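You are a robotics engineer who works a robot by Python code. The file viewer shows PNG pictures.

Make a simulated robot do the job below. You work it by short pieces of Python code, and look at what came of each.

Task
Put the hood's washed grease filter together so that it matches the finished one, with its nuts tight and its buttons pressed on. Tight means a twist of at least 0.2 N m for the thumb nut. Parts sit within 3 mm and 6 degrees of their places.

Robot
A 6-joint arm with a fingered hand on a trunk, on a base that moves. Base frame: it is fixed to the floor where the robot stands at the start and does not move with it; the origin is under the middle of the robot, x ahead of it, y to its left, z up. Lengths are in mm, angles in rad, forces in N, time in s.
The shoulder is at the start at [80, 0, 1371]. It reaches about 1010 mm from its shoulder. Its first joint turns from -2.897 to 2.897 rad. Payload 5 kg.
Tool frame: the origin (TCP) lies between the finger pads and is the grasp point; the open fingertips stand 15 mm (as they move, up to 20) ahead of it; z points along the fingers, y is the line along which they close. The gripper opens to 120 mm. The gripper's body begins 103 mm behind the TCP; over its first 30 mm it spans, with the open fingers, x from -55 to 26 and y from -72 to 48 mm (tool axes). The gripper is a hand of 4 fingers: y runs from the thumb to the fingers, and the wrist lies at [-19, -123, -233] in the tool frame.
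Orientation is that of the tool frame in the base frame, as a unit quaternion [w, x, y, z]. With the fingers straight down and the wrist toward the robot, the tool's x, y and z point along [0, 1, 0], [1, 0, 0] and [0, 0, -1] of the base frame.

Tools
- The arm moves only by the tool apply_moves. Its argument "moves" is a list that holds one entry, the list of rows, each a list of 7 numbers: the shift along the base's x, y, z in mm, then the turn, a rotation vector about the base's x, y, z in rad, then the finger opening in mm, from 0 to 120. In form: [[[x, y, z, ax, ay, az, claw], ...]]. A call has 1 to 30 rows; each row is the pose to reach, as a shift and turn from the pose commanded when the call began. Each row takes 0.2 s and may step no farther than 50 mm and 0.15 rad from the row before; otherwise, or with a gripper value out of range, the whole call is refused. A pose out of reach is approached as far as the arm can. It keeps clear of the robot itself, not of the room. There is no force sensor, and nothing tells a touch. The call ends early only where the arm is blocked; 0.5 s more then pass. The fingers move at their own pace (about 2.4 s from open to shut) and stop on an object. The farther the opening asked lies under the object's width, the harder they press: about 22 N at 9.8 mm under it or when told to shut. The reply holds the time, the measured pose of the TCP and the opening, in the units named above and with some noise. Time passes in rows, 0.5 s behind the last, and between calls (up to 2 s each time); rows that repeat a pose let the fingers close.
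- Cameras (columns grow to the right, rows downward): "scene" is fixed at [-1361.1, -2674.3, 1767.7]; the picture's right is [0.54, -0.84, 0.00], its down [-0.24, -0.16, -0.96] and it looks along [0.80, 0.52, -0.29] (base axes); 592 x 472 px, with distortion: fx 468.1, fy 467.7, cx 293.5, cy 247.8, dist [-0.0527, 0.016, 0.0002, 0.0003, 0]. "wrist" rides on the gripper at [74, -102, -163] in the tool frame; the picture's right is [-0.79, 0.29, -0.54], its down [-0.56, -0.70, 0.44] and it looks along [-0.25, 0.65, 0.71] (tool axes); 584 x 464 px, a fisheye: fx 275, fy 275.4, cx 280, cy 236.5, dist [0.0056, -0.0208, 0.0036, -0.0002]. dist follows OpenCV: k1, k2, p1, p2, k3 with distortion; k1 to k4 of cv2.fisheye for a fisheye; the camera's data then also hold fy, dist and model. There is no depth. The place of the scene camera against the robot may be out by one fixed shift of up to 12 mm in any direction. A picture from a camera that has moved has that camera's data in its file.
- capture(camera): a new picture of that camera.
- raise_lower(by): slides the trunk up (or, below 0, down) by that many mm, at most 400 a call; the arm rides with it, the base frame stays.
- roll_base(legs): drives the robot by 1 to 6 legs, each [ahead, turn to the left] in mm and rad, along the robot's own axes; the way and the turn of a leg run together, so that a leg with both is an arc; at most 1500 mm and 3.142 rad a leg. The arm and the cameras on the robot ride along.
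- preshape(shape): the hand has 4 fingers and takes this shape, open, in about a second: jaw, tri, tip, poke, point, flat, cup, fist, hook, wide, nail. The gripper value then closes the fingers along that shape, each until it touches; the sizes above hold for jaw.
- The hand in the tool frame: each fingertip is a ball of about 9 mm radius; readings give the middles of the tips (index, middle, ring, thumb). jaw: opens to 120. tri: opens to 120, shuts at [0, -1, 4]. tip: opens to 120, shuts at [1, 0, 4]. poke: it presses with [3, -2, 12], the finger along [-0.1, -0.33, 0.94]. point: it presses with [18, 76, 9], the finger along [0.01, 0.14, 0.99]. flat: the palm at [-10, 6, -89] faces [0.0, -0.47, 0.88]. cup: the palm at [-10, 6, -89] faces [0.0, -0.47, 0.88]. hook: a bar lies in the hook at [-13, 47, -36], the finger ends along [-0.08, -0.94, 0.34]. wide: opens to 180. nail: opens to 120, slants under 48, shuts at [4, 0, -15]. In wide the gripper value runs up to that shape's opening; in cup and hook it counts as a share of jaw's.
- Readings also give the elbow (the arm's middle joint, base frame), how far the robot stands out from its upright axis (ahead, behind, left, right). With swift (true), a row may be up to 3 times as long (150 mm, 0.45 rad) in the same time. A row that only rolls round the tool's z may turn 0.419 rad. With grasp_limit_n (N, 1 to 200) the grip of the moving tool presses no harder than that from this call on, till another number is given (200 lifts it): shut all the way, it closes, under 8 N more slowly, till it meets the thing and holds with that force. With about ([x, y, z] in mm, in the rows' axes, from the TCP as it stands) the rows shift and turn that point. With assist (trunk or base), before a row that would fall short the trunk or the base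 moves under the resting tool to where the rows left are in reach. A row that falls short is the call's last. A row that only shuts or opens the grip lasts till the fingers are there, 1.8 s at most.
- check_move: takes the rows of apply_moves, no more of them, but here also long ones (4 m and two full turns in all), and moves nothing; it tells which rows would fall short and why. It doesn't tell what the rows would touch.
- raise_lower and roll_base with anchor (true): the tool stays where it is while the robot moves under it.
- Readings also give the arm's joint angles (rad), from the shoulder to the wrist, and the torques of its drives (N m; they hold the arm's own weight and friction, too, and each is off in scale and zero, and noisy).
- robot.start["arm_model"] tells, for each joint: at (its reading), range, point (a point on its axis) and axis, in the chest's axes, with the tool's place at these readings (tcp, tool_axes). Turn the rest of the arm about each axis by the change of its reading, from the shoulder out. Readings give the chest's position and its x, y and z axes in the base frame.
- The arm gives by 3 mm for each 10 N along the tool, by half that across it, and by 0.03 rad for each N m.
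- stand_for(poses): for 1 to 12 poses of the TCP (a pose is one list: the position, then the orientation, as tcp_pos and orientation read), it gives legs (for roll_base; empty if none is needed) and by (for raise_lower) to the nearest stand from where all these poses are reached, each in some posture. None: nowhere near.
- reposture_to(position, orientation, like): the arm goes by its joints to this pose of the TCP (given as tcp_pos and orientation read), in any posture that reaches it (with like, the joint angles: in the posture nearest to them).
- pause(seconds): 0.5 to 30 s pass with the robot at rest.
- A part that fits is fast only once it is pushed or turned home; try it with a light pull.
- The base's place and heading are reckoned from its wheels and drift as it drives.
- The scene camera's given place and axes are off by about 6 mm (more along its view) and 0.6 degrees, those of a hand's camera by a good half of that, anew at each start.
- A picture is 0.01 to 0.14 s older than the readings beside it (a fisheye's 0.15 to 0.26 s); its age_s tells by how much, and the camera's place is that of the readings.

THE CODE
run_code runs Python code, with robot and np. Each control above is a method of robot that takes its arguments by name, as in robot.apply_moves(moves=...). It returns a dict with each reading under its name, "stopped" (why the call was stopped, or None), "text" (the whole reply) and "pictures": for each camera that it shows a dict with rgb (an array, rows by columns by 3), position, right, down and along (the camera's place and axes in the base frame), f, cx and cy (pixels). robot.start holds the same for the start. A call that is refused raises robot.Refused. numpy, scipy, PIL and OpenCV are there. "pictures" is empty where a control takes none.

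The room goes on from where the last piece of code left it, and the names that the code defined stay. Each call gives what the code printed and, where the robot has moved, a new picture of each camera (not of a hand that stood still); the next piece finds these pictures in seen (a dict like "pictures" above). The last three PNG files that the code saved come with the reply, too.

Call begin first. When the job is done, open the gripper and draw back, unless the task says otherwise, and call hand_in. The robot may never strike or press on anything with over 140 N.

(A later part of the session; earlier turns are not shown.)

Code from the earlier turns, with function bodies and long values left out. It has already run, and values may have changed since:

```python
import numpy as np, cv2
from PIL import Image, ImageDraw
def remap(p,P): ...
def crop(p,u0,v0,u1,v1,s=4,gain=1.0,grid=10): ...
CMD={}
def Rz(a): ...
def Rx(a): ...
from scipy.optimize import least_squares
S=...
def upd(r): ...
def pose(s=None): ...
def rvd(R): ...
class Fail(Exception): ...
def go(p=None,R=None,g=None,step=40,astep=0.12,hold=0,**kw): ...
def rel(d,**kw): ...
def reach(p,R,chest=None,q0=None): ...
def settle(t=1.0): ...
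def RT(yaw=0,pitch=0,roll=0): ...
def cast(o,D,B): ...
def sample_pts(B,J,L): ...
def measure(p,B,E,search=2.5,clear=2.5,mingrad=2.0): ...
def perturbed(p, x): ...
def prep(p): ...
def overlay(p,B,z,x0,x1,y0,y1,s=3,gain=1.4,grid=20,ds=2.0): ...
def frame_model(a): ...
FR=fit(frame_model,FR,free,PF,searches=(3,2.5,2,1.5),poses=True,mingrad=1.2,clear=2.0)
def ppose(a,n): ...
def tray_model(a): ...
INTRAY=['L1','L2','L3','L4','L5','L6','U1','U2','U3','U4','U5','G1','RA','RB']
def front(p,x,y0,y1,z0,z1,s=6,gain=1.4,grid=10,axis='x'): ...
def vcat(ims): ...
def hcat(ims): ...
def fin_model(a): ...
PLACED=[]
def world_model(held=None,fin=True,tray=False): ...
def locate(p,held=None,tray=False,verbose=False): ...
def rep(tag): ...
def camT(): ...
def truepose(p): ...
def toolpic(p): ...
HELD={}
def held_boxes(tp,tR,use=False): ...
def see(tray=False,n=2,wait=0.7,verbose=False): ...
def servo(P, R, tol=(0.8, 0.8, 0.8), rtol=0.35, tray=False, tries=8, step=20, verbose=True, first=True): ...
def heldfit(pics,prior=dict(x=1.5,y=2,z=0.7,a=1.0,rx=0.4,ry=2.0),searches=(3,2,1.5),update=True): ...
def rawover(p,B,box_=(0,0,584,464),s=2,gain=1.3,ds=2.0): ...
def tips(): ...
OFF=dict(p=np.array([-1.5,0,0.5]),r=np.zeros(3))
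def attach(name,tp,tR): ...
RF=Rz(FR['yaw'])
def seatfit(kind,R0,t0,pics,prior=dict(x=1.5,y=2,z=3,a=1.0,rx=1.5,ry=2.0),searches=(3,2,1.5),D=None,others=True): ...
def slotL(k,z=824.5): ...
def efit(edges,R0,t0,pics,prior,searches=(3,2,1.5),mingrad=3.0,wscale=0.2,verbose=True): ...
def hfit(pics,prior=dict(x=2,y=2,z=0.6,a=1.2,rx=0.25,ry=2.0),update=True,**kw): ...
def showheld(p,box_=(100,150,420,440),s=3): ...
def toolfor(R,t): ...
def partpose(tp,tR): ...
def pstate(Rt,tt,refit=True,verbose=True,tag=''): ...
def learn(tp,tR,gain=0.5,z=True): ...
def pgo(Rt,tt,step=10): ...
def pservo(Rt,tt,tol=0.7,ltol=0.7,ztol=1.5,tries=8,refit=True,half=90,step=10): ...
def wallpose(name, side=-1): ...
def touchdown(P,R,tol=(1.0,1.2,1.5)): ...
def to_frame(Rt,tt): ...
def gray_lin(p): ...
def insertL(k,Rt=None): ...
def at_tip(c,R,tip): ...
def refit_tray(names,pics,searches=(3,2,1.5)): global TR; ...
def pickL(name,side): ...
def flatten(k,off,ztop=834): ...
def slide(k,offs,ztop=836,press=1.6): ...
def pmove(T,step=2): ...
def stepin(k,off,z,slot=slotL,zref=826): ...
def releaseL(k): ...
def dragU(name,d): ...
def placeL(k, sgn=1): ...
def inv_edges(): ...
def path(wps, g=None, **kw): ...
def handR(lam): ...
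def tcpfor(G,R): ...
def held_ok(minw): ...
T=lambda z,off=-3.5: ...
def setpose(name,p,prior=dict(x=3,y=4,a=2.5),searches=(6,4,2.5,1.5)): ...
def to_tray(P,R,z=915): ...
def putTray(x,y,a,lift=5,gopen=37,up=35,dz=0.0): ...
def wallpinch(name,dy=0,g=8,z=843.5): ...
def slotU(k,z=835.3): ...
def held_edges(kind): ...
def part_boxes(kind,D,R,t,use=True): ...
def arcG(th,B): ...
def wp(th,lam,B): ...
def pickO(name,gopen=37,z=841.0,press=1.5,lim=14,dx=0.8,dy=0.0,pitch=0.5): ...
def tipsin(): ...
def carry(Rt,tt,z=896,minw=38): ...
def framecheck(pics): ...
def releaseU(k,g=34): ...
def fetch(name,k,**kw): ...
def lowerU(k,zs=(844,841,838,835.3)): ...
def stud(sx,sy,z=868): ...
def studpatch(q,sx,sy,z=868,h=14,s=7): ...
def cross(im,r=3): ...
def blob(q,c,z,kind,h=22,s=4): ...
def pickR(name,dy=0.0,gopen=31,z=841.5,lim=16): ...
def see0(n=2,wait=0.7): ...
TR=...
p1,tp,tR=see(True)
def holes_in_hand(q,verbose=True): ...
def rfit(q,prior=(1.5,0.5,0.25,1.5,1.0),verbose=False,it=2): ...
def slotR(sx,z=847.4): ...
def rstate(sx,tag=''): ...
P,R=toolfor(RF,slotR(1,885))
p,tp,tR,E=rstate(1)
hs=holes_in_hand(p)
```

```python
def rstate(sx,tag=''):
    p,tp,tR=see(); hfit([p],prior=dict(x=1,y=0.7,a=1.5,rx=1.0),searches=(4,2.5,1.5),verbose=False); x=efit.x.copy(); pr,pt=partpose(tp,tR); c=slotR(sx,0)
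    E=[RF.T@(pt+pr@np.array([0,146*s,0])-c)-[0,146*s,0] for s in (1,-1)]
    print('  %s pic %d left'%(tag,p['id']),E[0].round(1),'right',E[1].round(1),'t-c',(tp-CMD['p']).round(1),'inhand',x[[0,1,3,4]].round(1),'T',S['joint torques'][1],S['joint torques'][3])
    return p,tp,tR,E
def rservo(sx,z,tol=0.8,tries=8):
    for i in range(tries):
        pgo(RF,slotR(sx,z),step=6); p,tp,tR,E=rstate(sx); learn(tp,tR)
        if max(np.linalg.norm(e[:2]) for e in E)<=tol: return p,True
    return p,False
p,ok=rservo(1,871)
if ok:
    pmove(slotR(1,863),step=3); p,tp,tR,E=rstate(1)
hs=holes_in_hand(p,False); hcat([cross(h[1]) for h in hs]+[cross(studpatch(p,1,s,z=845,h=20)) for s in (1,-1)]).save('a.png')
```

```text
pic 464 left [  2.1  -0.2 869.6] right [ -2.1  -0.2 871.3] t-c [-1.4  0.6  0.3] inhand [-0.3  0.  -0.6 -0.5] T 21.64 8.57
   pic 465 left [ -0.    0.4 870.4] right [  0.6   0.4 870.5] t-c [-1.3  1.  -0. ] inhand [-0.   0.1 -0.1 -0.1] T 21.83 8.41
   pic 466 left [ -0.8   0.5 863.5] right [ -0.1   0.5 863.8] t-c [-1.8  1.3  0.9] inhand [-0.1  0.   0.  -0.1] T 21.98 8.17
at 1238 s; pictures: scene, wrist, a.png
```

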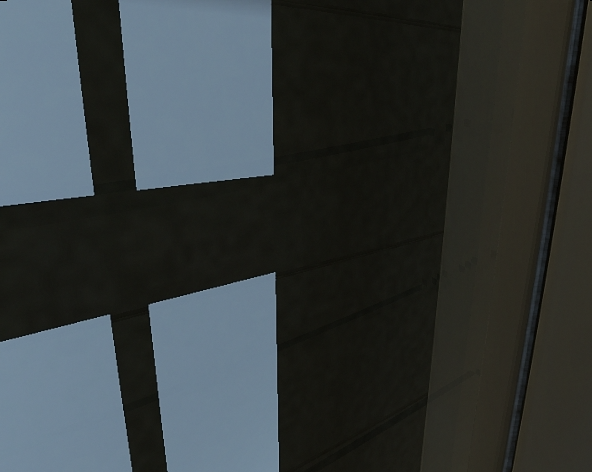

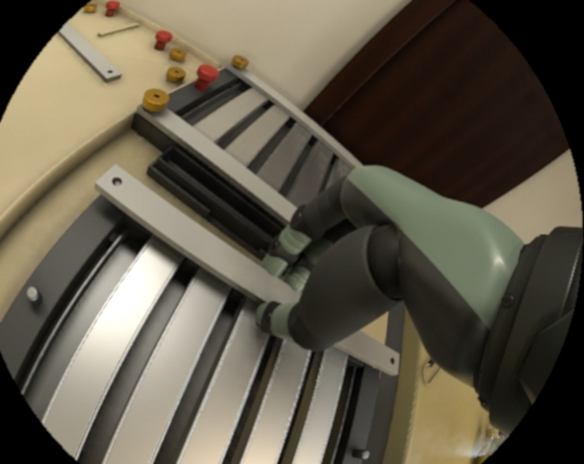

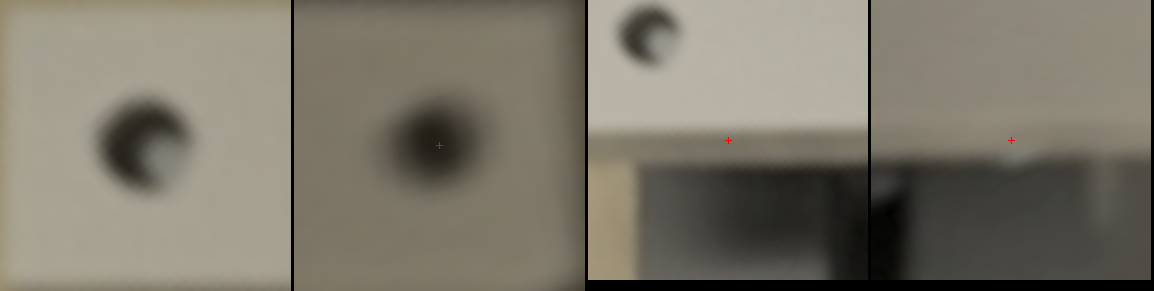

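```python
for z in (858,854):
    pmove(slotR(1,z),step=3); p,tp,tR,E=rstate(1)
    if abs(E[0][2]-E[1][2])>3 or E[0][2]>z+2.5: raise Fail()
hs=holes_in_hand(p,False)
go(g=30,hold=2); HELD.clear(); rel([0,0,12],step=4); rel([0,0,28],step=15)
PLACED.append(('R',RF,slotR(1))); pa,_,_=see()
efit(held_edges('R'),RF,slotR(1),[pa],dict(x=1,y=1,a=1)); efit(held_edges('R'),RF,slotR(1),[pa],dict(x=0.7,y=0.7,a=0.3,z=2,rx=1))
hcat([cross(h[1]) for h in hs]+[cross(studpatch(pa,1,s,z=854.4,h=20)) for s in (1,-1)]).save('a.png')
```

```text
pic 467 left [ -0.7   0.2 857.9] right [  0.1   0.2 858.8] t-c [-1.7  1.   0.6] inhand [-0.   0.1 -0.  -0.2] T 21.36 8.31
   pic 468 left [ -0.4  -0.  854. ] right [ -0.5   0.  855.5] t-c [-1.9  0.8  1. ] inhand [-0.   0.1 -0.1 -0.1] T 21.06 7.84
  efit x=-0.4(0.1) y=-0.2(0.4) a=0.1(0.1) | edges [(153, 0.1), (155, 0.1), (123, -0.1), (13, 0.1), (11, -0.6)]
  efit x=-0.6(0.3) y=-0.0(0.5) z=0.3(0.6) a=-0.0(0.2) rx=-0.3(0.3) | edges [(153, 0.1), (155, 0.1), (124, -0.1), (13, 0.0), (12, -0.1)]
at 1244 s; pictures: scene, wrist, a.png
```

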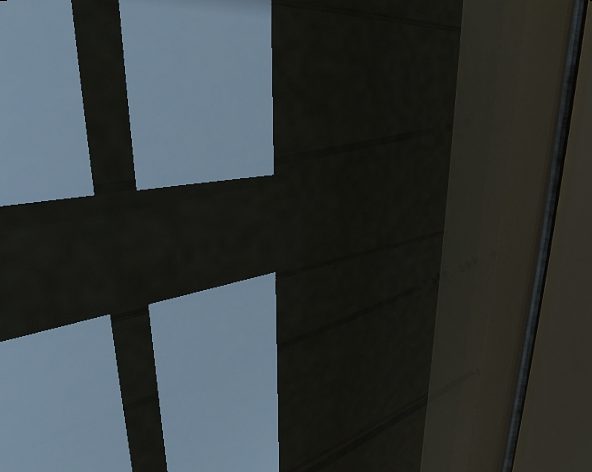

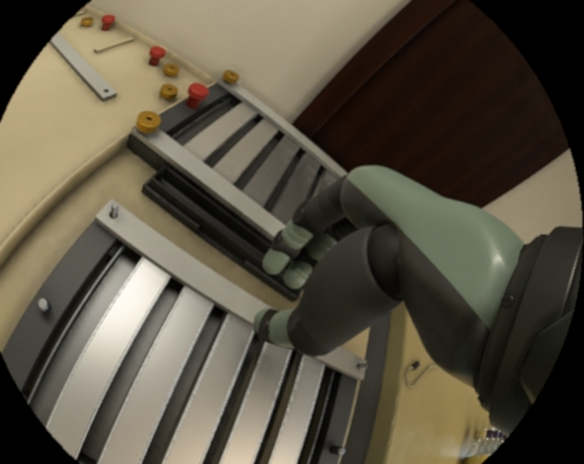

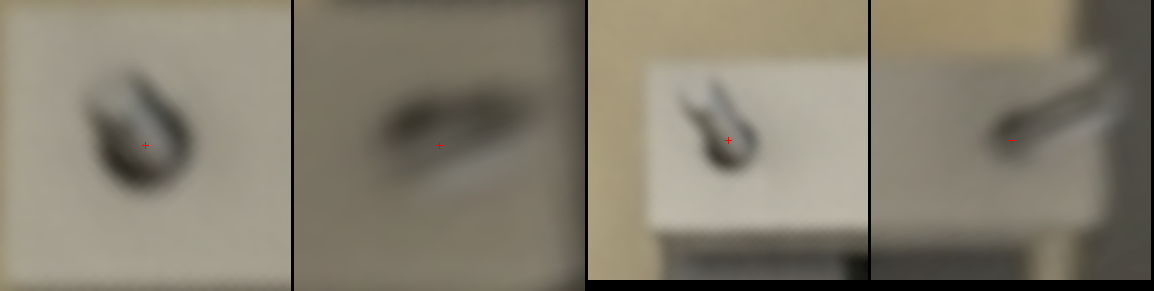

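```python
go(CMD['p']*[1,1,0]+[0,0,915],step=25); go([850,300,915])
p=pickR('RB',z=839.5,lim=20)
rel([0,0,9],step=3); p1,tp,tR=see(True); print(tips()); hfit([p1],update=False,prior=dict(x=1,y=1,z=3,a=1.5,rx=2,ry=3),searches=(5,3,2,1.5))
hcat([showheld(q,(20,100,420,420),2) for q in (p,p1)]).save('a.png')
```

```text
efit x=-0.0(0.1) y=0.4(0.5) a=-0.0(0.1) | edges [(150, 0.1), (149, -0.0), (131, 0.1), (13, 0.0), (1, 1.2)]
RB [977.2 371.1 827.4] -10.4
  servo pic 471 n 265 err [-0.7 -0.3  0.4] [0.1  0.24 0.15]
  closed [-0.8  0.8  0. ] [-2.4  2.1  2. ] 22.1 [[11.0, 17.2, 4.5], [-11.4, 16.9, 4.7], [0.7, -21.3, 2.7]] [-0.2 -2.5 -0.4 -1.1  0.2 -0.3  0. ]
  efit x=-3.7(0.1) y=-0.3(0.4) a=0.0(0.1) | edges [(146, 0.0), (151, -0.0), (120, 0.4), (13, -0.0), None]
  tips in part [[20.6, 12.0, 7.6], [20.4, -10.4, 7.3], [-17.8, 1.6, 9.6]]
[[11.7, 6.5, 4.3], [-12.0, 5.6, 3.6], [0.4, -7.2, 4.0]]
  efit x=-1.5(0.8) y=0.1(0.8) z=-7.3(1.5) a=0.1(0.4) rx=-0.4(0.9) ry=-0.6(1.2) | edges [(142, 0.1), (141, 0.0), (107, 0.1), (13, 0.0), None]
at 1258 s; pictures: scene, wrist, a.png
```

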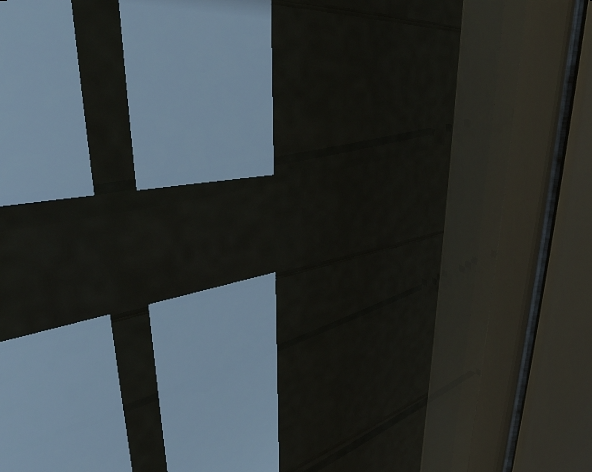

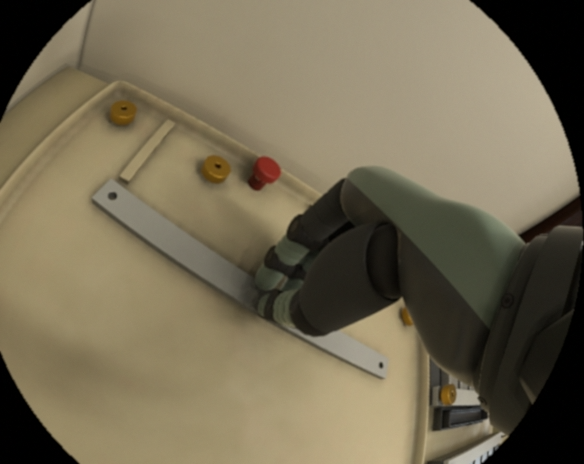

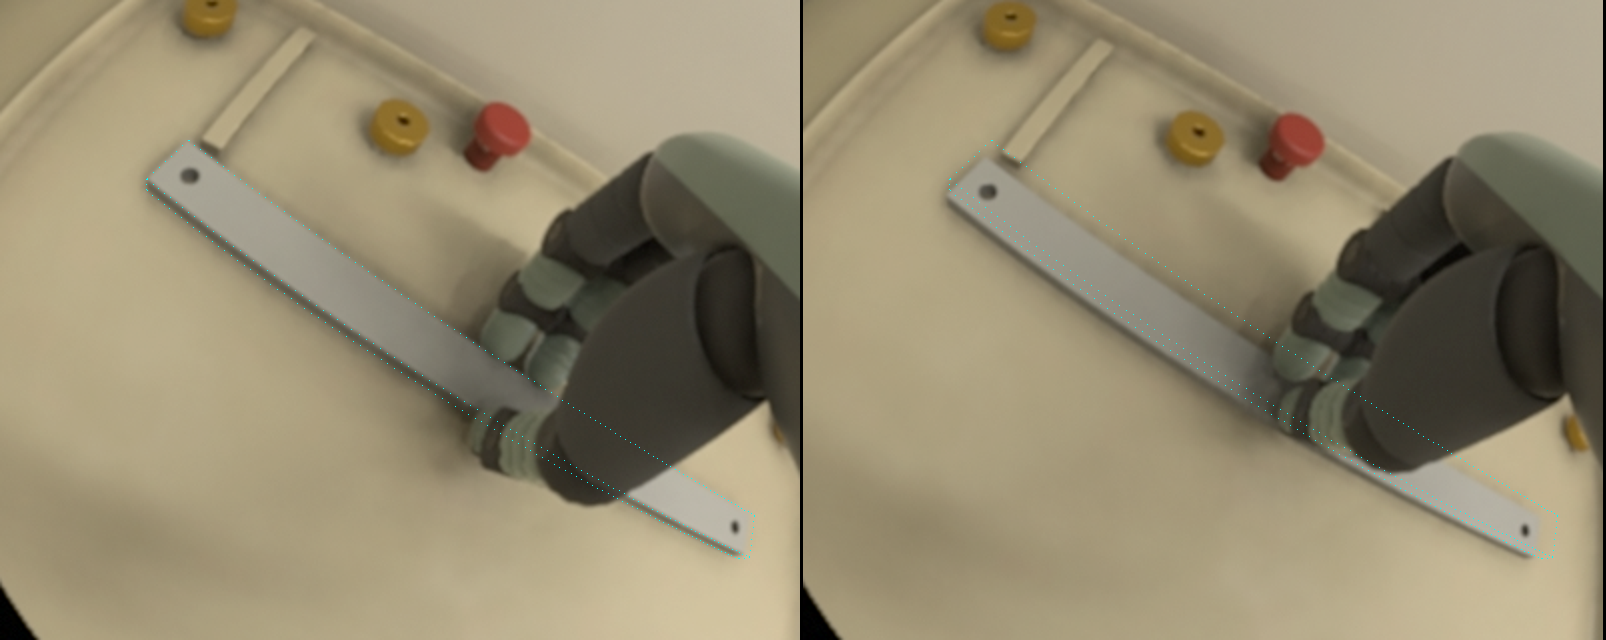

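```python
HELD.clear(); rel([0,0,45],step=15); TR['RBx']=973; INTRAY.append('RB')
r=upd(robot.preshape(shape='nail')); CMD['g']=S['finger_gap']; print(S['finger_gap'],S['fingertips'])
for g in (46,36,26,36):
    go(g=g,hold=2); print(g,S['finger_gap'],S['fingertips'])
p,tp,tR=see(True); setpose('RB',p); print(tp)
crop(p,180,150,460,400,3,1.4,0).save('a.png')
```

```text
115.4 [[0.9, 67.1, 3.9], [-12.2, -5.4, -52.0], [-33.2, -8.1, -66.1], [0.5, -65.1, 4.7]]
46 46.1 [[1.0, 32.4, -14.8], [-10.6, -3.7, -55.7], [-33.1, -7.6, -64.9], [1.9, -33.3, -17.7]]
36 35.1 [[2.3, 27.5, -14.5], [-11.7, -3.9, -54.8], [-32.8, -9.1, -65.3], [3.6, -27.7, -16.5]]
26 25.0 [[3.8, 21.5, -15.2], [-11.4, -4.0, -56.5], [-32.8, -9.1, -65.3], [3.0, -21.9, -16.9]]
36 35.3 [[2.5, 27.1, -14.9], [-11.4, -4.0, -56.5], [-32.8, -9.1, -65.3], [3.6, -27.5, -16.3]]
  efit x=1.4(0.1) y=0.4(0.5) a=0.7(0.1) | edges [(138, 0.3), (132, -0.1), (116, 0.3), (13, 0.0), None]
RB [974.4 371.3 827.4] -9.7
[976.377 371.078 892.28 ]
at 1267 s; pictures: scene, wrist, a.png
```

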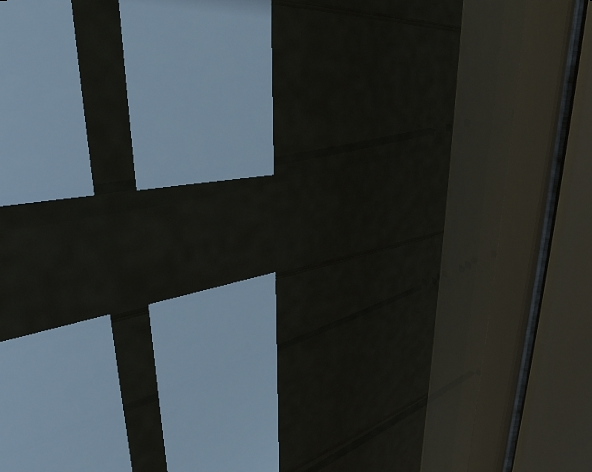

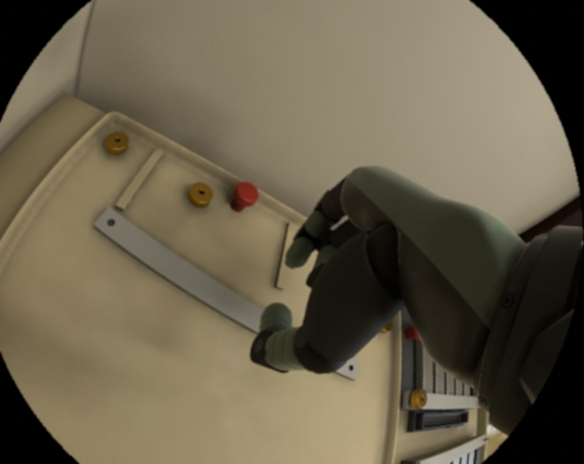

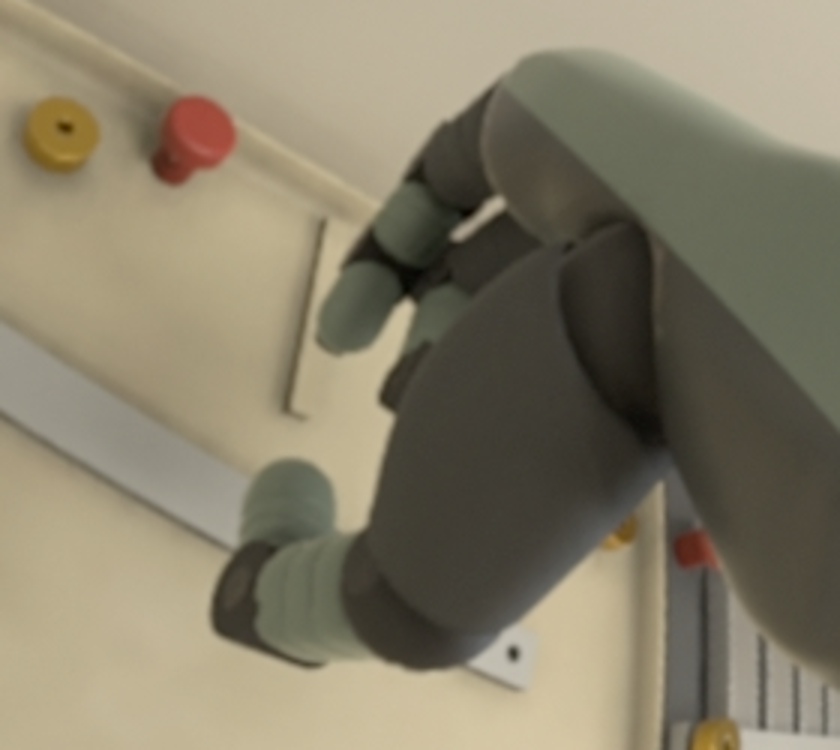

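```python
R=RT(TR['RBa'],0); C=np.array([TR['RBx'],TR['RBy'],827.4]); P=C-R@np.array([3.3,0,0])+[0,0,-15+9]; print(P,reach(P,R))
p,tp,tR=servo(P+[0,0,10],R,tol=(1.0,1.2,1.5),rtol=0.7,tray=True,step=12,tries=4); t2=S['joint torques']; o0=(tp-CMD['p'])[2]
for i in range(7):
    rel([0,0,-2.0],step=2); p,tp,tR=see(True,n=1,wait=0.5); o=(tp-CMD['p'])[2]; print((tp-P).round(1),round(o,1),np.subtract(S['joint torques'],t2).round(1)[[1,3,5]],[S['fingertips'][k] for k in (0,3)])
    if o>max(o0,0.8)+1.6: break
crop(p,180,150,460,400,3,1.4,0).save('a.png')
```

```text
[973.874 368.018 821.4  ] {'q': array([-0.16,  0.51,  0.  ,  1.06, -0.25, -0.96,  0.43]), 'err': 0.0, 'margin': 1.02, 'elbow': array([ 515.,  309., 1095.]), 'wrist': array([ 849.,  370., 1054.])}
  servo pic 475 n 196 err [ 1.7 -0.2 -0.8] [ 0.1  -0.53 -0.19]
  servo pic 476 n 241 err [-1.7  0.7 -0.5] [-0.15  0.06  0.22]
  servo pic 477 n 243 err [-0.8  0.6 -0.5] [-0.18  0.04  0.19]
[-0.9 -0.4  8.1] 0.6 [ 0.4 -0.6  0.2] [[2.5, 27.1, -14.9], [3.6, -27.5, -16.3]]
[-0.7  0.5  6. ] 0.6 [-0.8 -0.1  0. ] [[2.5, 27.1, -14.9], [3.6, -27.5, -16.3]]
[-0.7  0.3  4.1] 0.6 [0.7 0.4 0.2] [[2.5, 27.1, -14.9], [3.6, -27.5, -16.3]]
[-0.3  0.8  1.9] 0.4 [0.8 0.  0.2] [[2.5, 27.1, -14.9], [3.6, -27.5, -16.3]]
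[ 1.5 -0.7  1.9] 2.4 [0.1 0.1 0.1] [[2.5, 27.1, -14.9], [3.6, -27.5, -16.3]]
at 1277 s; pictures: scene, wrist, a.png
```

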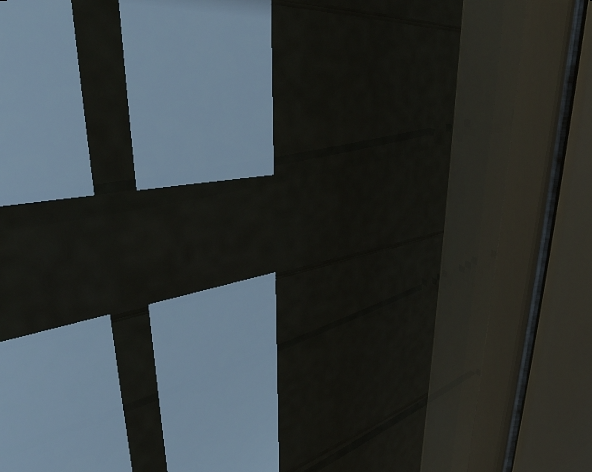

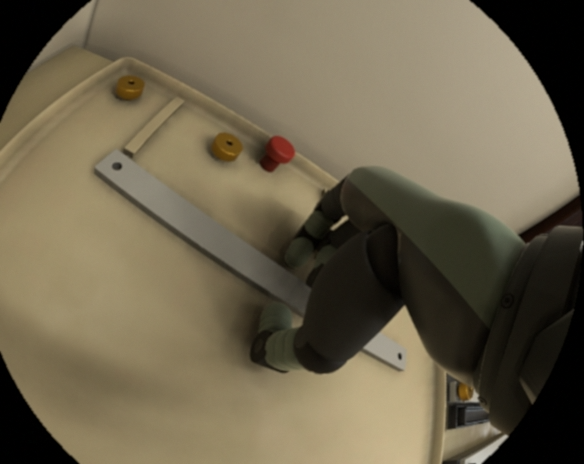

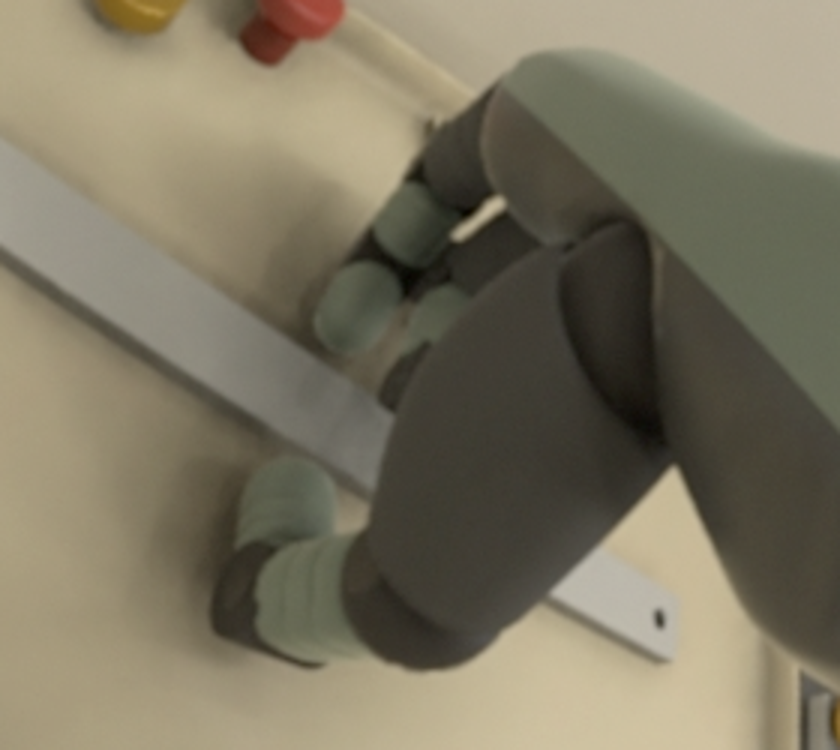

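```python
rel([0,0,-1.5],step=2); p,tp,tR=see(True); print((tp-P).round(1),(tp-CMD['p']).round(1),pose()[0]-CMD['p'],np.subtract(S['joint torques'],t2).round(1)[[1,3,5]],[S['fingertips'][k] for k in (0,3)])
go(g=0,hold=3,grasp_limit_n=12); p,tp,tR=see(True); print((tp-P).round(1),(tp-CMD['p']).round(1),S['finger_gap'],np.subtract(S['joint torques'],t2).round(1)[[1,3,5]],[S['fingertips'][k] for k in (0,3)])
attach('RB',tp,tR); hfit([p],prior=dict(x=2.5,y=1.5,a=2.5),searches=(5,3,2,1.5)); print([(HELD['R'].T@(np.array(S['fingertips'][i])-HELD['t'])).round(1) for i in (0,3)])
rel([0,0,12],step=6); p1,tp,tR=see(True); print(S['finger_gap'],[S['fingertips'][k] for k in (0,3)],np.subtract(S['joint torques'],t2).round(1)[[1,3,5]]); hfit([p1],update=False,prior=dict(x=1,y=1,z=3,a=1.5,rx=2,ry=3),searches=(5,3,2,1.5))
hcat([showheld(q,(40,120,440,420),2) for q in (p,p1)]).save('a.png')
```

```text
[-0.6  0.  -1.4] [-2.6  1.4  0.6] [-2.754  0.033  1.112] [-0.9 -0.5  0. ] [[2.5, 27.1, -14.9], [3.6, -27.5, -16.3]]
[ 0.9 -0.5 -0.9] [-1.1  0.9  1.2] 19.5 [-1.3 -0.  -0.1] [[3.8, 17.8, -15.1], [3.0, -19.7, -17.4]]
  efit x=-0.0(0.1) y=0.4(0.5) a=-0.0(0.1) | edges [(137, 0.0), (147, -0.0), (97, 0.2), (13, 0.0), (1, 1.2)]
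[array([18.8, -0.1,  8.2]), array([-18.7,  -1. ,  10.6])]
17.3 [[5.1, 17.9, -14.3], [2.7, -20.1, -16.5]] [1.  0.3 0.3]
  efit x=0.1(0.6) y=-0.0(0.9) z=-2.6(0.9) a=1.3(0.3) rx=0.0(0.5) ry=-0.5(2.2) | edges [(137, -0.8), (45, 0.2), (31, 0.8), (10, -0.1), (8, 0.1)]
at 1283 s; pictures: scene, wrist, a.png
```

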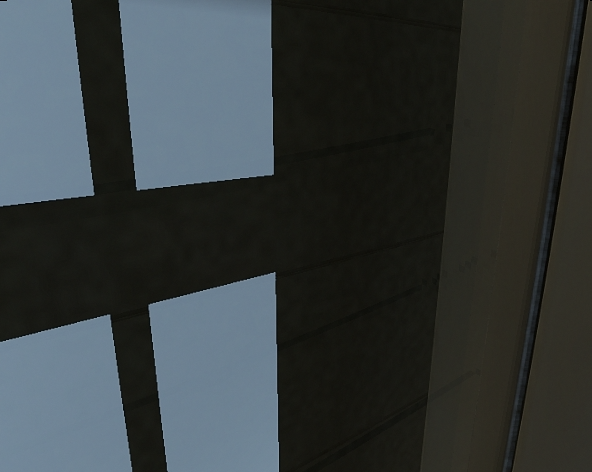

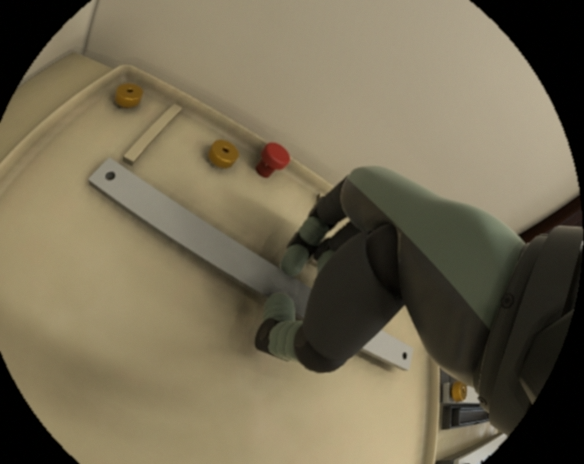

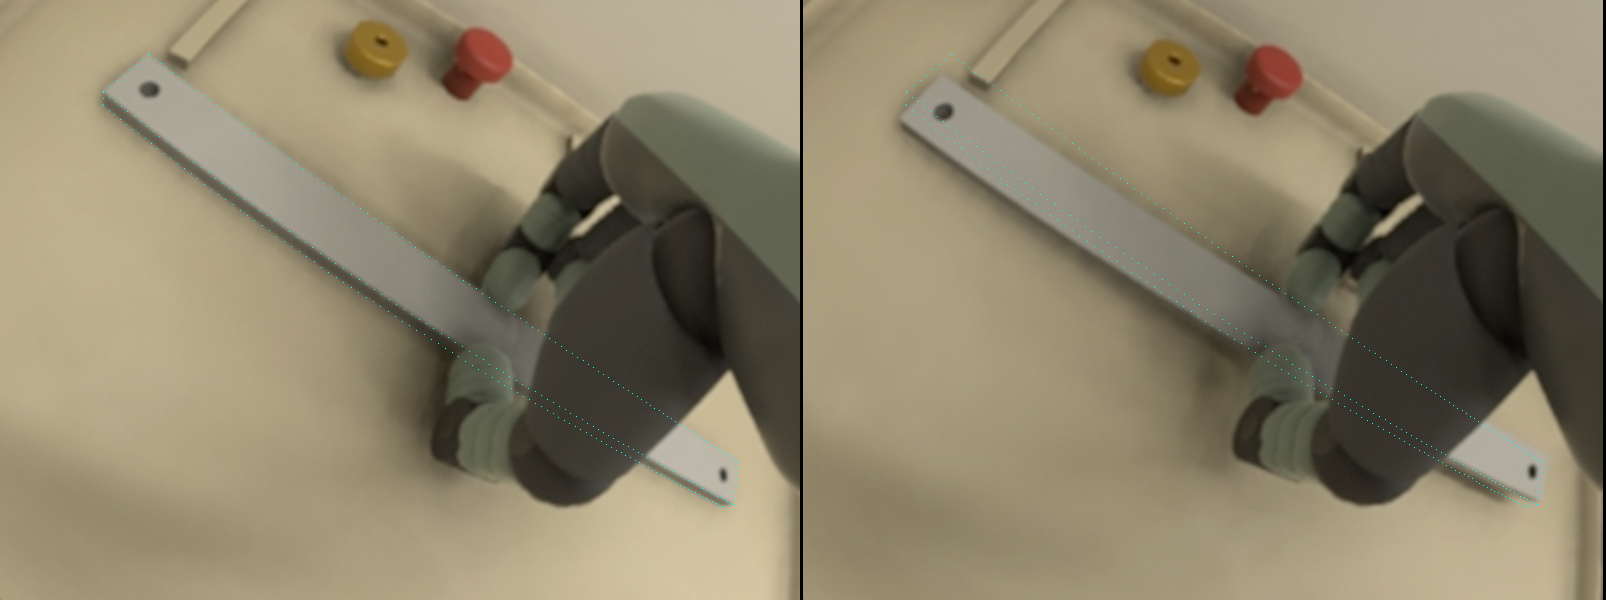

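```python
HELD['R']=HELD['R']@Rx(-4.2)
hfit([p1],prior=dict(x=1,y=1,z=1.5,a=1.5,rx=2,ry=3),searches=(5,3,2,1.5)); pr,pt=partpose(tp,tR); print(pt,rvd(pr),[ (pt+pr@np.array([0,158*s,0])).round(1) for s in (1,-1)])
print([(HELD['R'].T@(np.array(S['fingertips'][i])-HELD['t'])).round(1) for i in (0,3)])
showheld(p1,(40,120,440,420),2).save('a.png')
```

```text
efit x=-1.3(0.7) y=-0.0(0.8) z=-1.3(1.0) a=0.6(0.4) rx=1.3(0.7) ry=-6.2(1.1) | edges [(105, -0.1), (141, 0.1), (103, 0.0), (13, -0.0), None]
[973.22  373.435 837.662] [-3.358 -6.062 -9.259] [array([999.1, 529.1, 829.8]), array([947.4, 217.8, 845.5])]
[array([21.1,  0.7,  6.5]), array([-16.5,  -1.6,  12.8])]
at 1283 s; pictures: a.png
```

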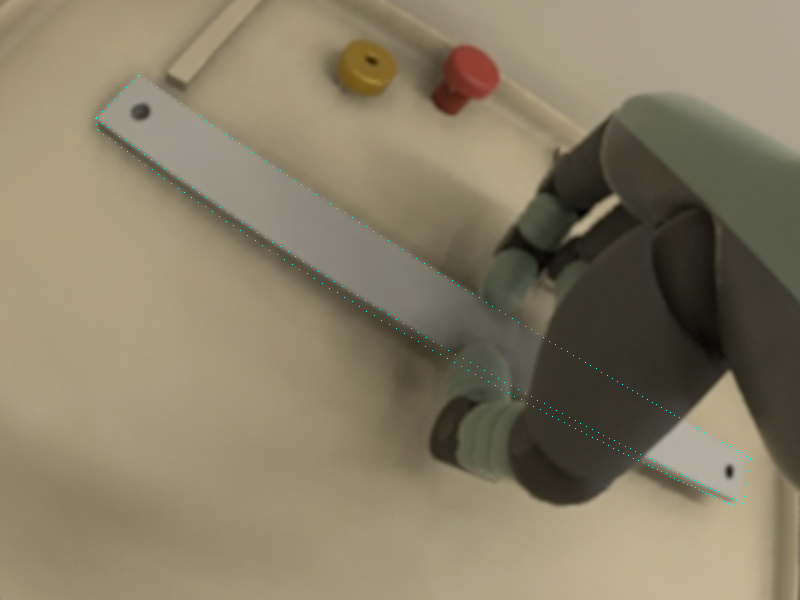

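```python
z=CMD['p'][2]+3
path([(CMD['p']+[0,0,3],None,3,0.1),([905,325,z],RT(-20,0),10,0.03),([868,266,z],RT(-25,0),10,0.03)])
p,tp,tR=see(); print(S['finger_gap'],tp)
showheld(p,(40,120,440,420),2).save('a.png')
```

```text
17.2 [865.466 267.453 834.076]
at 1288 s; pictures: scene, wrist, a.png
```

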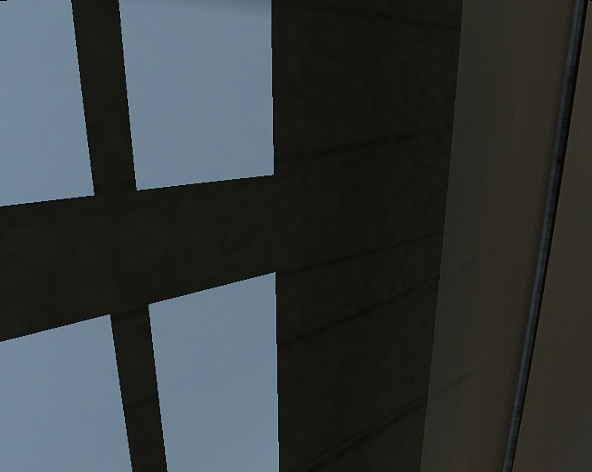

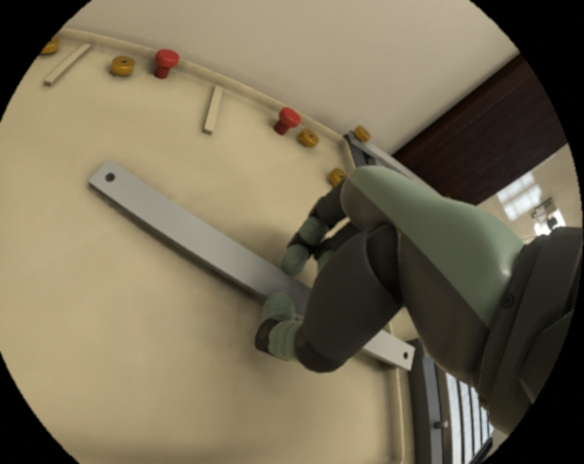

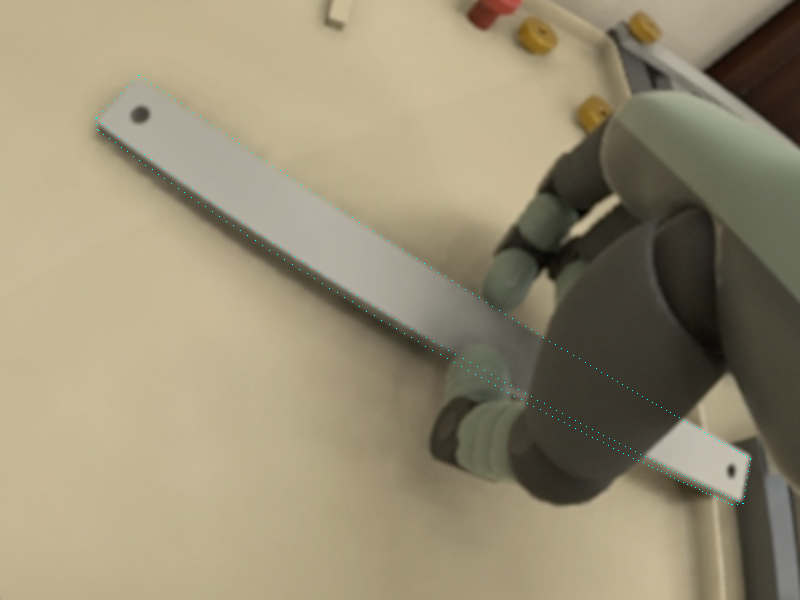

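```python
pr,pt=partpose(tp,tR)
rel([0,0,-6.5],step=2); go(g=36,hold=2); HELD.clear(); rel([0,0,12],step=6); rel([0,0,50],step=20)
r=upd(robot.preshape(shape='tri')); CMD['g']=S['finger_gap']; go(g=31,hold=1)
q1,_,_=see(); go(CMD['p']+[-30,-80,10],RT(-10,0)); q2,_,_=see()
Rb=Rz(rvd(pr)[2])@Rx(-2.8); tb=np.array([pt[0],pt[1],835.2])
Rb,tb=efit(held_edges('R'),Rb,tb,[q1,q2],dict(x=3,y=3,z=0.5,a=2,rx=0.3),searches=(6,4,2.5,1.5)); print(tb,rvd(Rb))
rawover(q2,part_boxes('R',TR,Rb,tb),(40,100,440,420),2).save('a.png')
```

```text
efit x=1.9(0.2) y=-0.6(0.6) z=0.1(0.4) a=0.2(0.1) rx=-0.2(0.3) | edges [(253, -1.1), (346, 0.1), (281, -0.1), (19, -0.0), (22, -0.6)]
[866.488 270.614 835.296] [ -3.002   0.645 -23.966]
at 1298 s; pictures: scene, wrist, a.png
```

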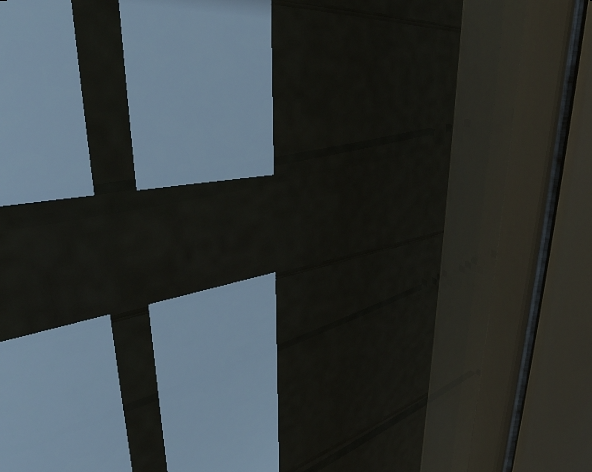

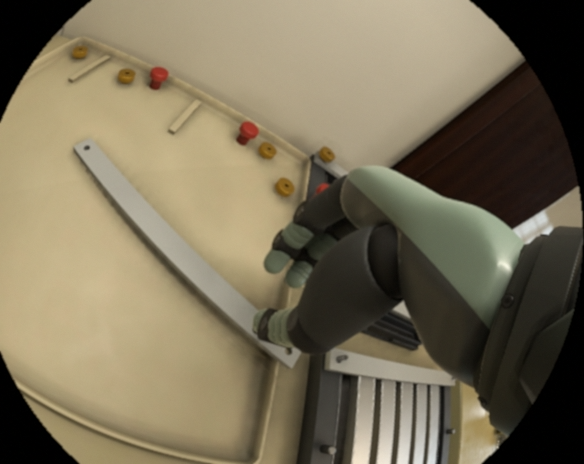

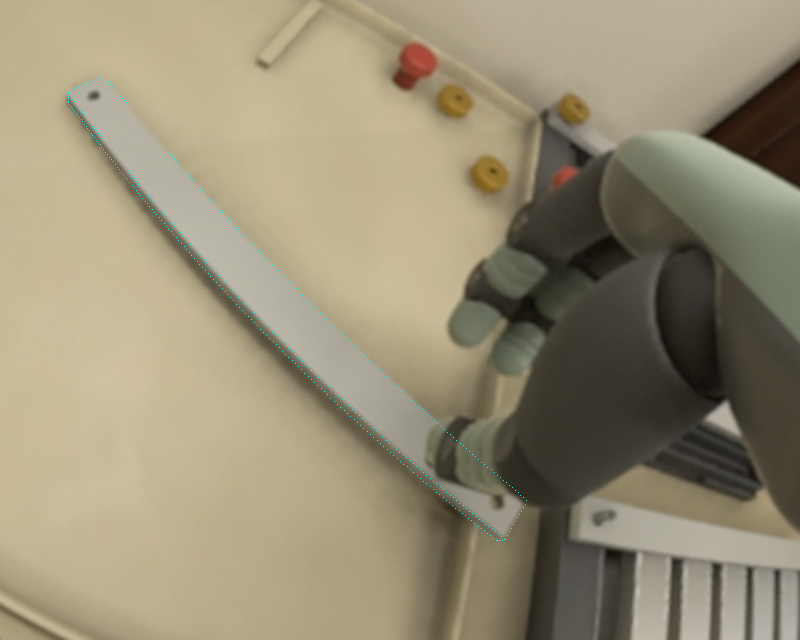

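```python
TR.update(RBx=tb[0],RBy=tb[1],RBz=tb[2],RBa=-23.97,RBrx=-3.0); INTRAY.append('RB')
R=Rb@RT(0,0.5); P=tb+Rb@np.array([0.8,0,7.3])
go(P+[0,0,45],R); p,tp,tR=servo(P+[0,0,16],R,tol=(1.5,1.5,2),rtol=0.8,tray=True,tries=3)
p,tp,tR=servo(P+[0,0,4],R,tol=(1.0,1.0,1.5),rtol=0.7,tray=True,step=8,tries=4)
go(CMD['p']+[0,0,P[2]-tp[2]-0.3],step=2); go(g=0,hold=3,grasp_limit_n=20); p,tp,tR=see(True); print((tp-P).round(1),(tp-CMD['p']).round(1),S['finger_gap'])
held_ok(33); attach('RB',tp,tR); hfit([p],prior=dict(x=2.5,y=1.5,a=2.5),searches=(5,3,2,1.5)); v=tipsin()
rel([0,0,10],step=3); settle(1); p1,tp,tR=see(); held_ok(33); hfit([p1],prior=dict(x=1,y=0.7,a=1.5,rx=1.5),searches=(5,3,2,1.5))
if abs(efit.x[4])>1.5 or v[:,2].max()>6: raise Fail()
P,R=toolfor(RF,slotR(-1,885))
path([(CMD['p']*[1,1,0]+[0,0,903],None,10,0.1),([760,170,903],Rz(-10)@R,22,0.05),([690,40,903],R,22,0.05),([P[0],P[1],903],R,22,0.1),(P-OFF['p'],R,8,0.1)])
held_ok(33); p,tp,tR,E=rstate(-1); learn(tp,tR)
showheld(p,(20,100,420,420),2).save('a.png')
```

```text
servo pic 489 n 366 err [ 0.7  0.4 -0.9] [-0.11 -0.04 -0.39]
  servo pic 490 n 401 err [-0.6 -0.9 -0.1] [-0.11 -0.08 -0.38]
[ 0.5 -1.7 -0.3] [-1.6  0.2 -0.4] 18.8
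  efit x=1.7(0.1) y=-0.5(0.8) a=-0.9(0.1) | edges [(120, 0.3), (155, -0.0), (96, -0.0), (11, 0.5), (13, -1.1)]
  tips in part [[17.5, 9.9, 3.3], [18.0, -11.6, 1.7], [-18.8, -1.1, 4.5]]
  efit x=-0.0(0.1) y=0.0(0.7) a=-0.8(0.2) rx=-0.3(0.3) | edges [(146, 0.4), (156, -0.0), (79, 0.0), (8, 1.1), (13, -0.0)]
   pic 493 left [ -1.8   1.3 884.6] right [  1.9   1.3 884.2] t-c [-2.3  2.1 -0.9] inhand [-0.   0.6  0.7 -0. ] T 14.08 8.42
at 1315 s; pictures: scene, wrist, a.png
```

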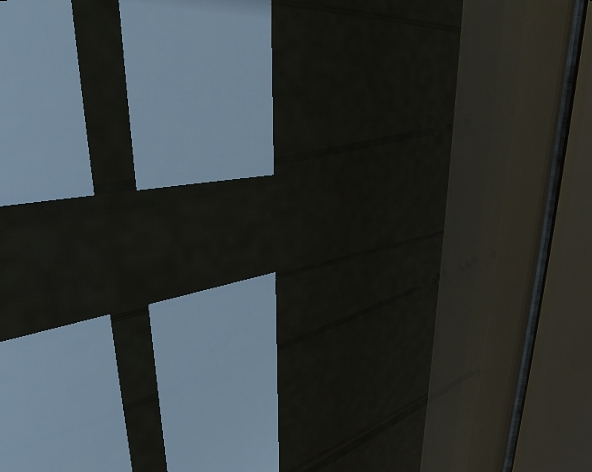

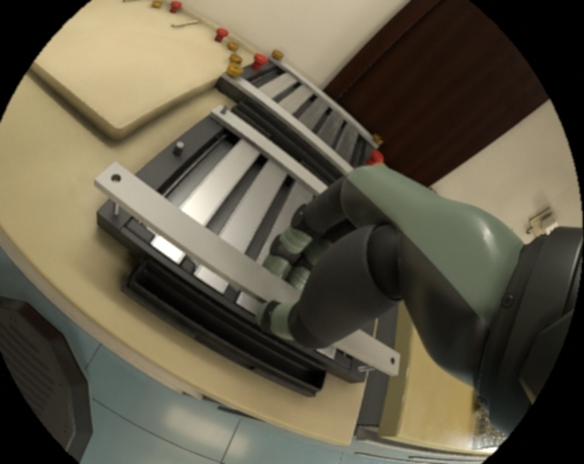

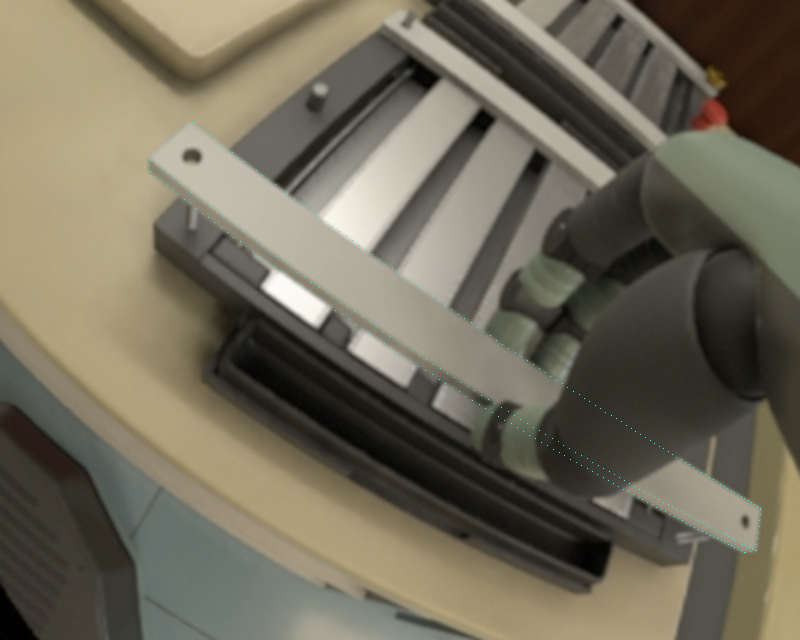

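```python
p,ok=rservo(-1,871)
if ok:
    pmove(slotR(-1,863),step=3); p,tp,tR,E=rstate(-1)
hs=holes_in_hand(p); hcat([cross(h[1]) for h in hs]+[cross(studpatch(p,-1,s,z=845,h=20)) for s in (1,-1)]).save('a.png')
```

```text
pic 494 left [ -1.1  -0.7 872.8] right [  0.   -0.7 872.1] t-c [-2.9  0.6  0.8] inhand [-0.   0.5 -0.1 -0.1] T 14.39 8.28
   pic 495 left [ -0.8  -0.3 872.4] right [ -0.1  -0.3 872.1] t-c [-3.   0.5  1.3] inhand [-0.   0.3 -0.1 -0.1] T 13.74 7.94
   pic 496 left [  1.8   0.4 872. ] right [ -0.9   0.4 872.4] t-c [-2.3  1.   1.9] inhand [-0.   0.3 -0.7 -0.1] T 13.71 7.77
   pic 497 left [  0.5   0.2 870. ] right [ -0.3   0.2 870.7] t-c [-2.5  1.   0.6] inhand [-0.   0.2 -0.1 -0.1] T 13.89 8.15
   pic 498 left [  0.9  -0.5 862.2] right [ -0.   -0.5 863. ] t-c [-2.   0.3  0.6] inhand [-0.   0.1 -0.  -0. ] T 14.21 8.43
  holes [array([0.9, 0.3]), array([0.1, 0.3])]
at 1323 s; pictures: scene, wrist, a.png
```

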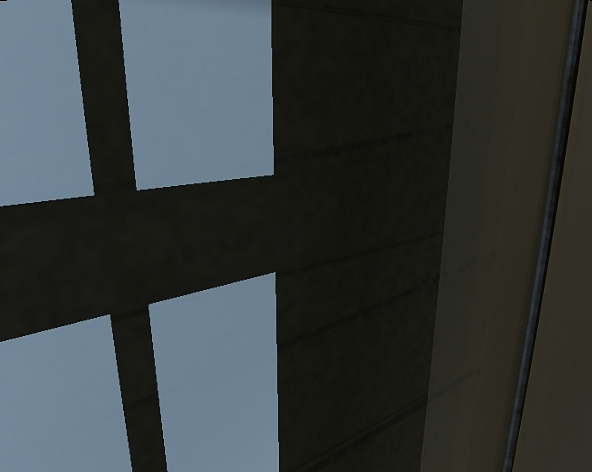

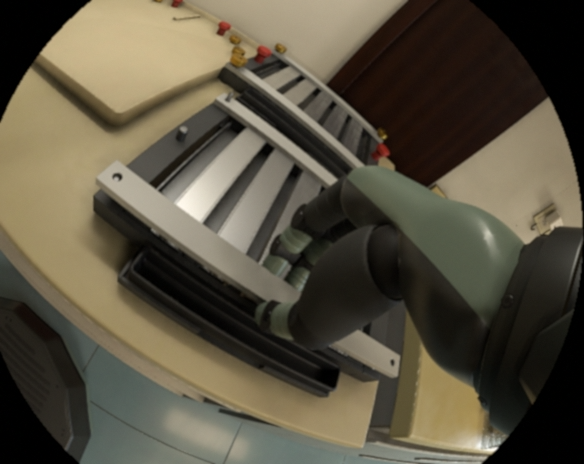

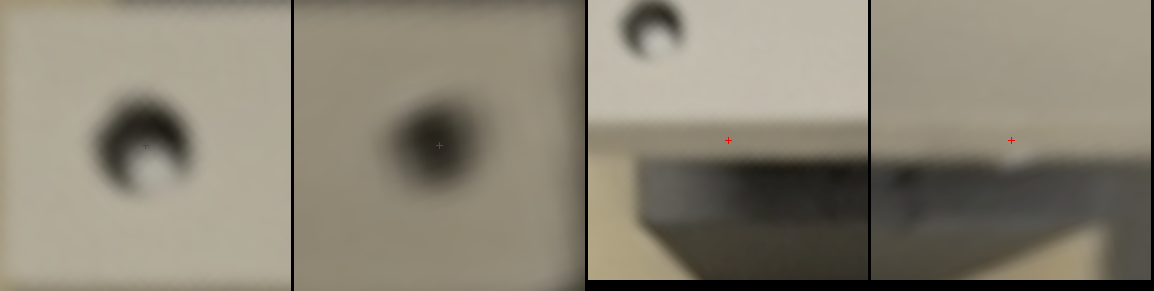

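```python
for z in (858.5,855.5):
    pmove(slotR(-1,z),step=3); p,tp,tR,E=rstate(-1)
    if abs(E[0][2]-E[1][2])>3 or E[0][2]>z+2.5: raise Fail()
hs=holes_in_hand(p,False)
go(g=30,hold=2); HELD.clear(); rel([0,0,12],step=4); rel([0,0,28],step=15)
PLACED.append(('R',RF,slotR(-1))); pa,_,_=see()
efit(held_edges('R'),RF,slotR(-1),[pa],dict(x=1,y=1,a=1)); efit(held_edges('R'),RF,slotR(-1),[pa],dict(x=0.7,y=0.7,a=0.3,z=2,rx=1))
hcat([cross(h[1]) for h in hs]+[cross(studpatch(pa,-1,s,z=854.4,h=20)) for s in (1,-1)]).save('a.png')
```

```text
pic 499 left [  1.3  -0.4 857.7] right [ -0.3  -0.4 859.7] t-c [-2.   0.5  1.1] inhand [-0.   0.1 -0.1 -0.2] T 13.55 8.27
   pic 500 left [  0.7  -0.5 853.5] right [  0.2  -0.4 857. ] t-c [-1.7  0.5  0.7] inhand [-0.4  0.   0.2 -0.4] T 14.51 7.81
Traceback (most recent call last):
  File "code163", line 3, in <module>
    if abs(E[0][2]-E[1][2])>3 or E[0][2]>z+2.5: raise Fail()
                                                ^^^^^^^^^^^^
Fail
at 1326 s; pictures: scene, wrist
```

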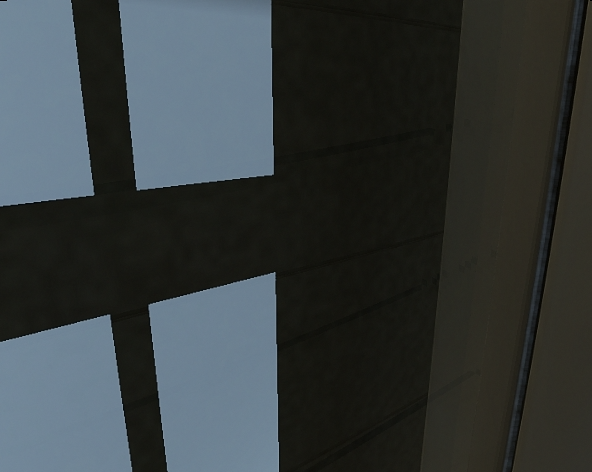

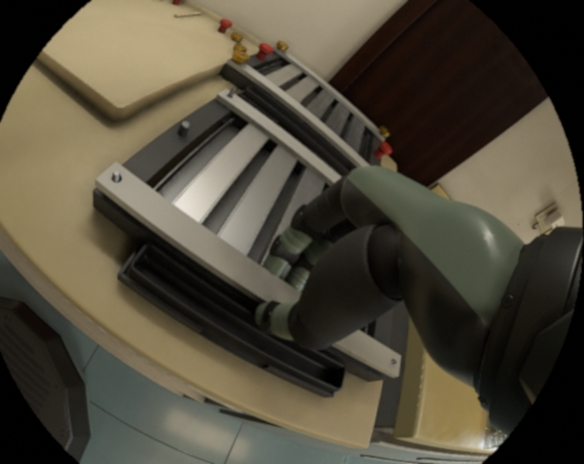

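```python
hs=holes_in_hand(p,False)
go(g=30,hold=2); HELD.clear(); rel([0,0,12],step=4); rel([0,0,28],step=15)
PLACED.append(('R',RF,slotR(-1))); pa,_,_=see()
efit(held_edges('R'),RF,slotR(-1),[pa],dict(x=1,y=1,a=1)); efit(held_edges('R'),RF,slotR(-1),[pa],dict(x=0.7,y=0.7,a=0.3,z=2,rx=1))
hcat([cross(h[1]) for h in hs]+[cross(studpatch(pa,-1,s,z=854.4,h=20)) for s in (1,-1)]).save('a.png')
```

```text
efit x=0.5(0.1) y=-0.9(0.4) a=-0.1(0.1) | edges [(163, 0.2), (160, -0.0), (130, -0.1), (13, -0.3), (13, 0.1)]
  efit x=0.5(0.3) y=-0.5(0.5) z=0.1(0.6) a=-0.2(0.2) rx=-0.2(0.3) | edges [(163, 0.3), (159, -0.0), (128, -0.1), (13, -0.6), (13, 0.2)]
at 1330 s; pictures: scene, wrist, a.png
```

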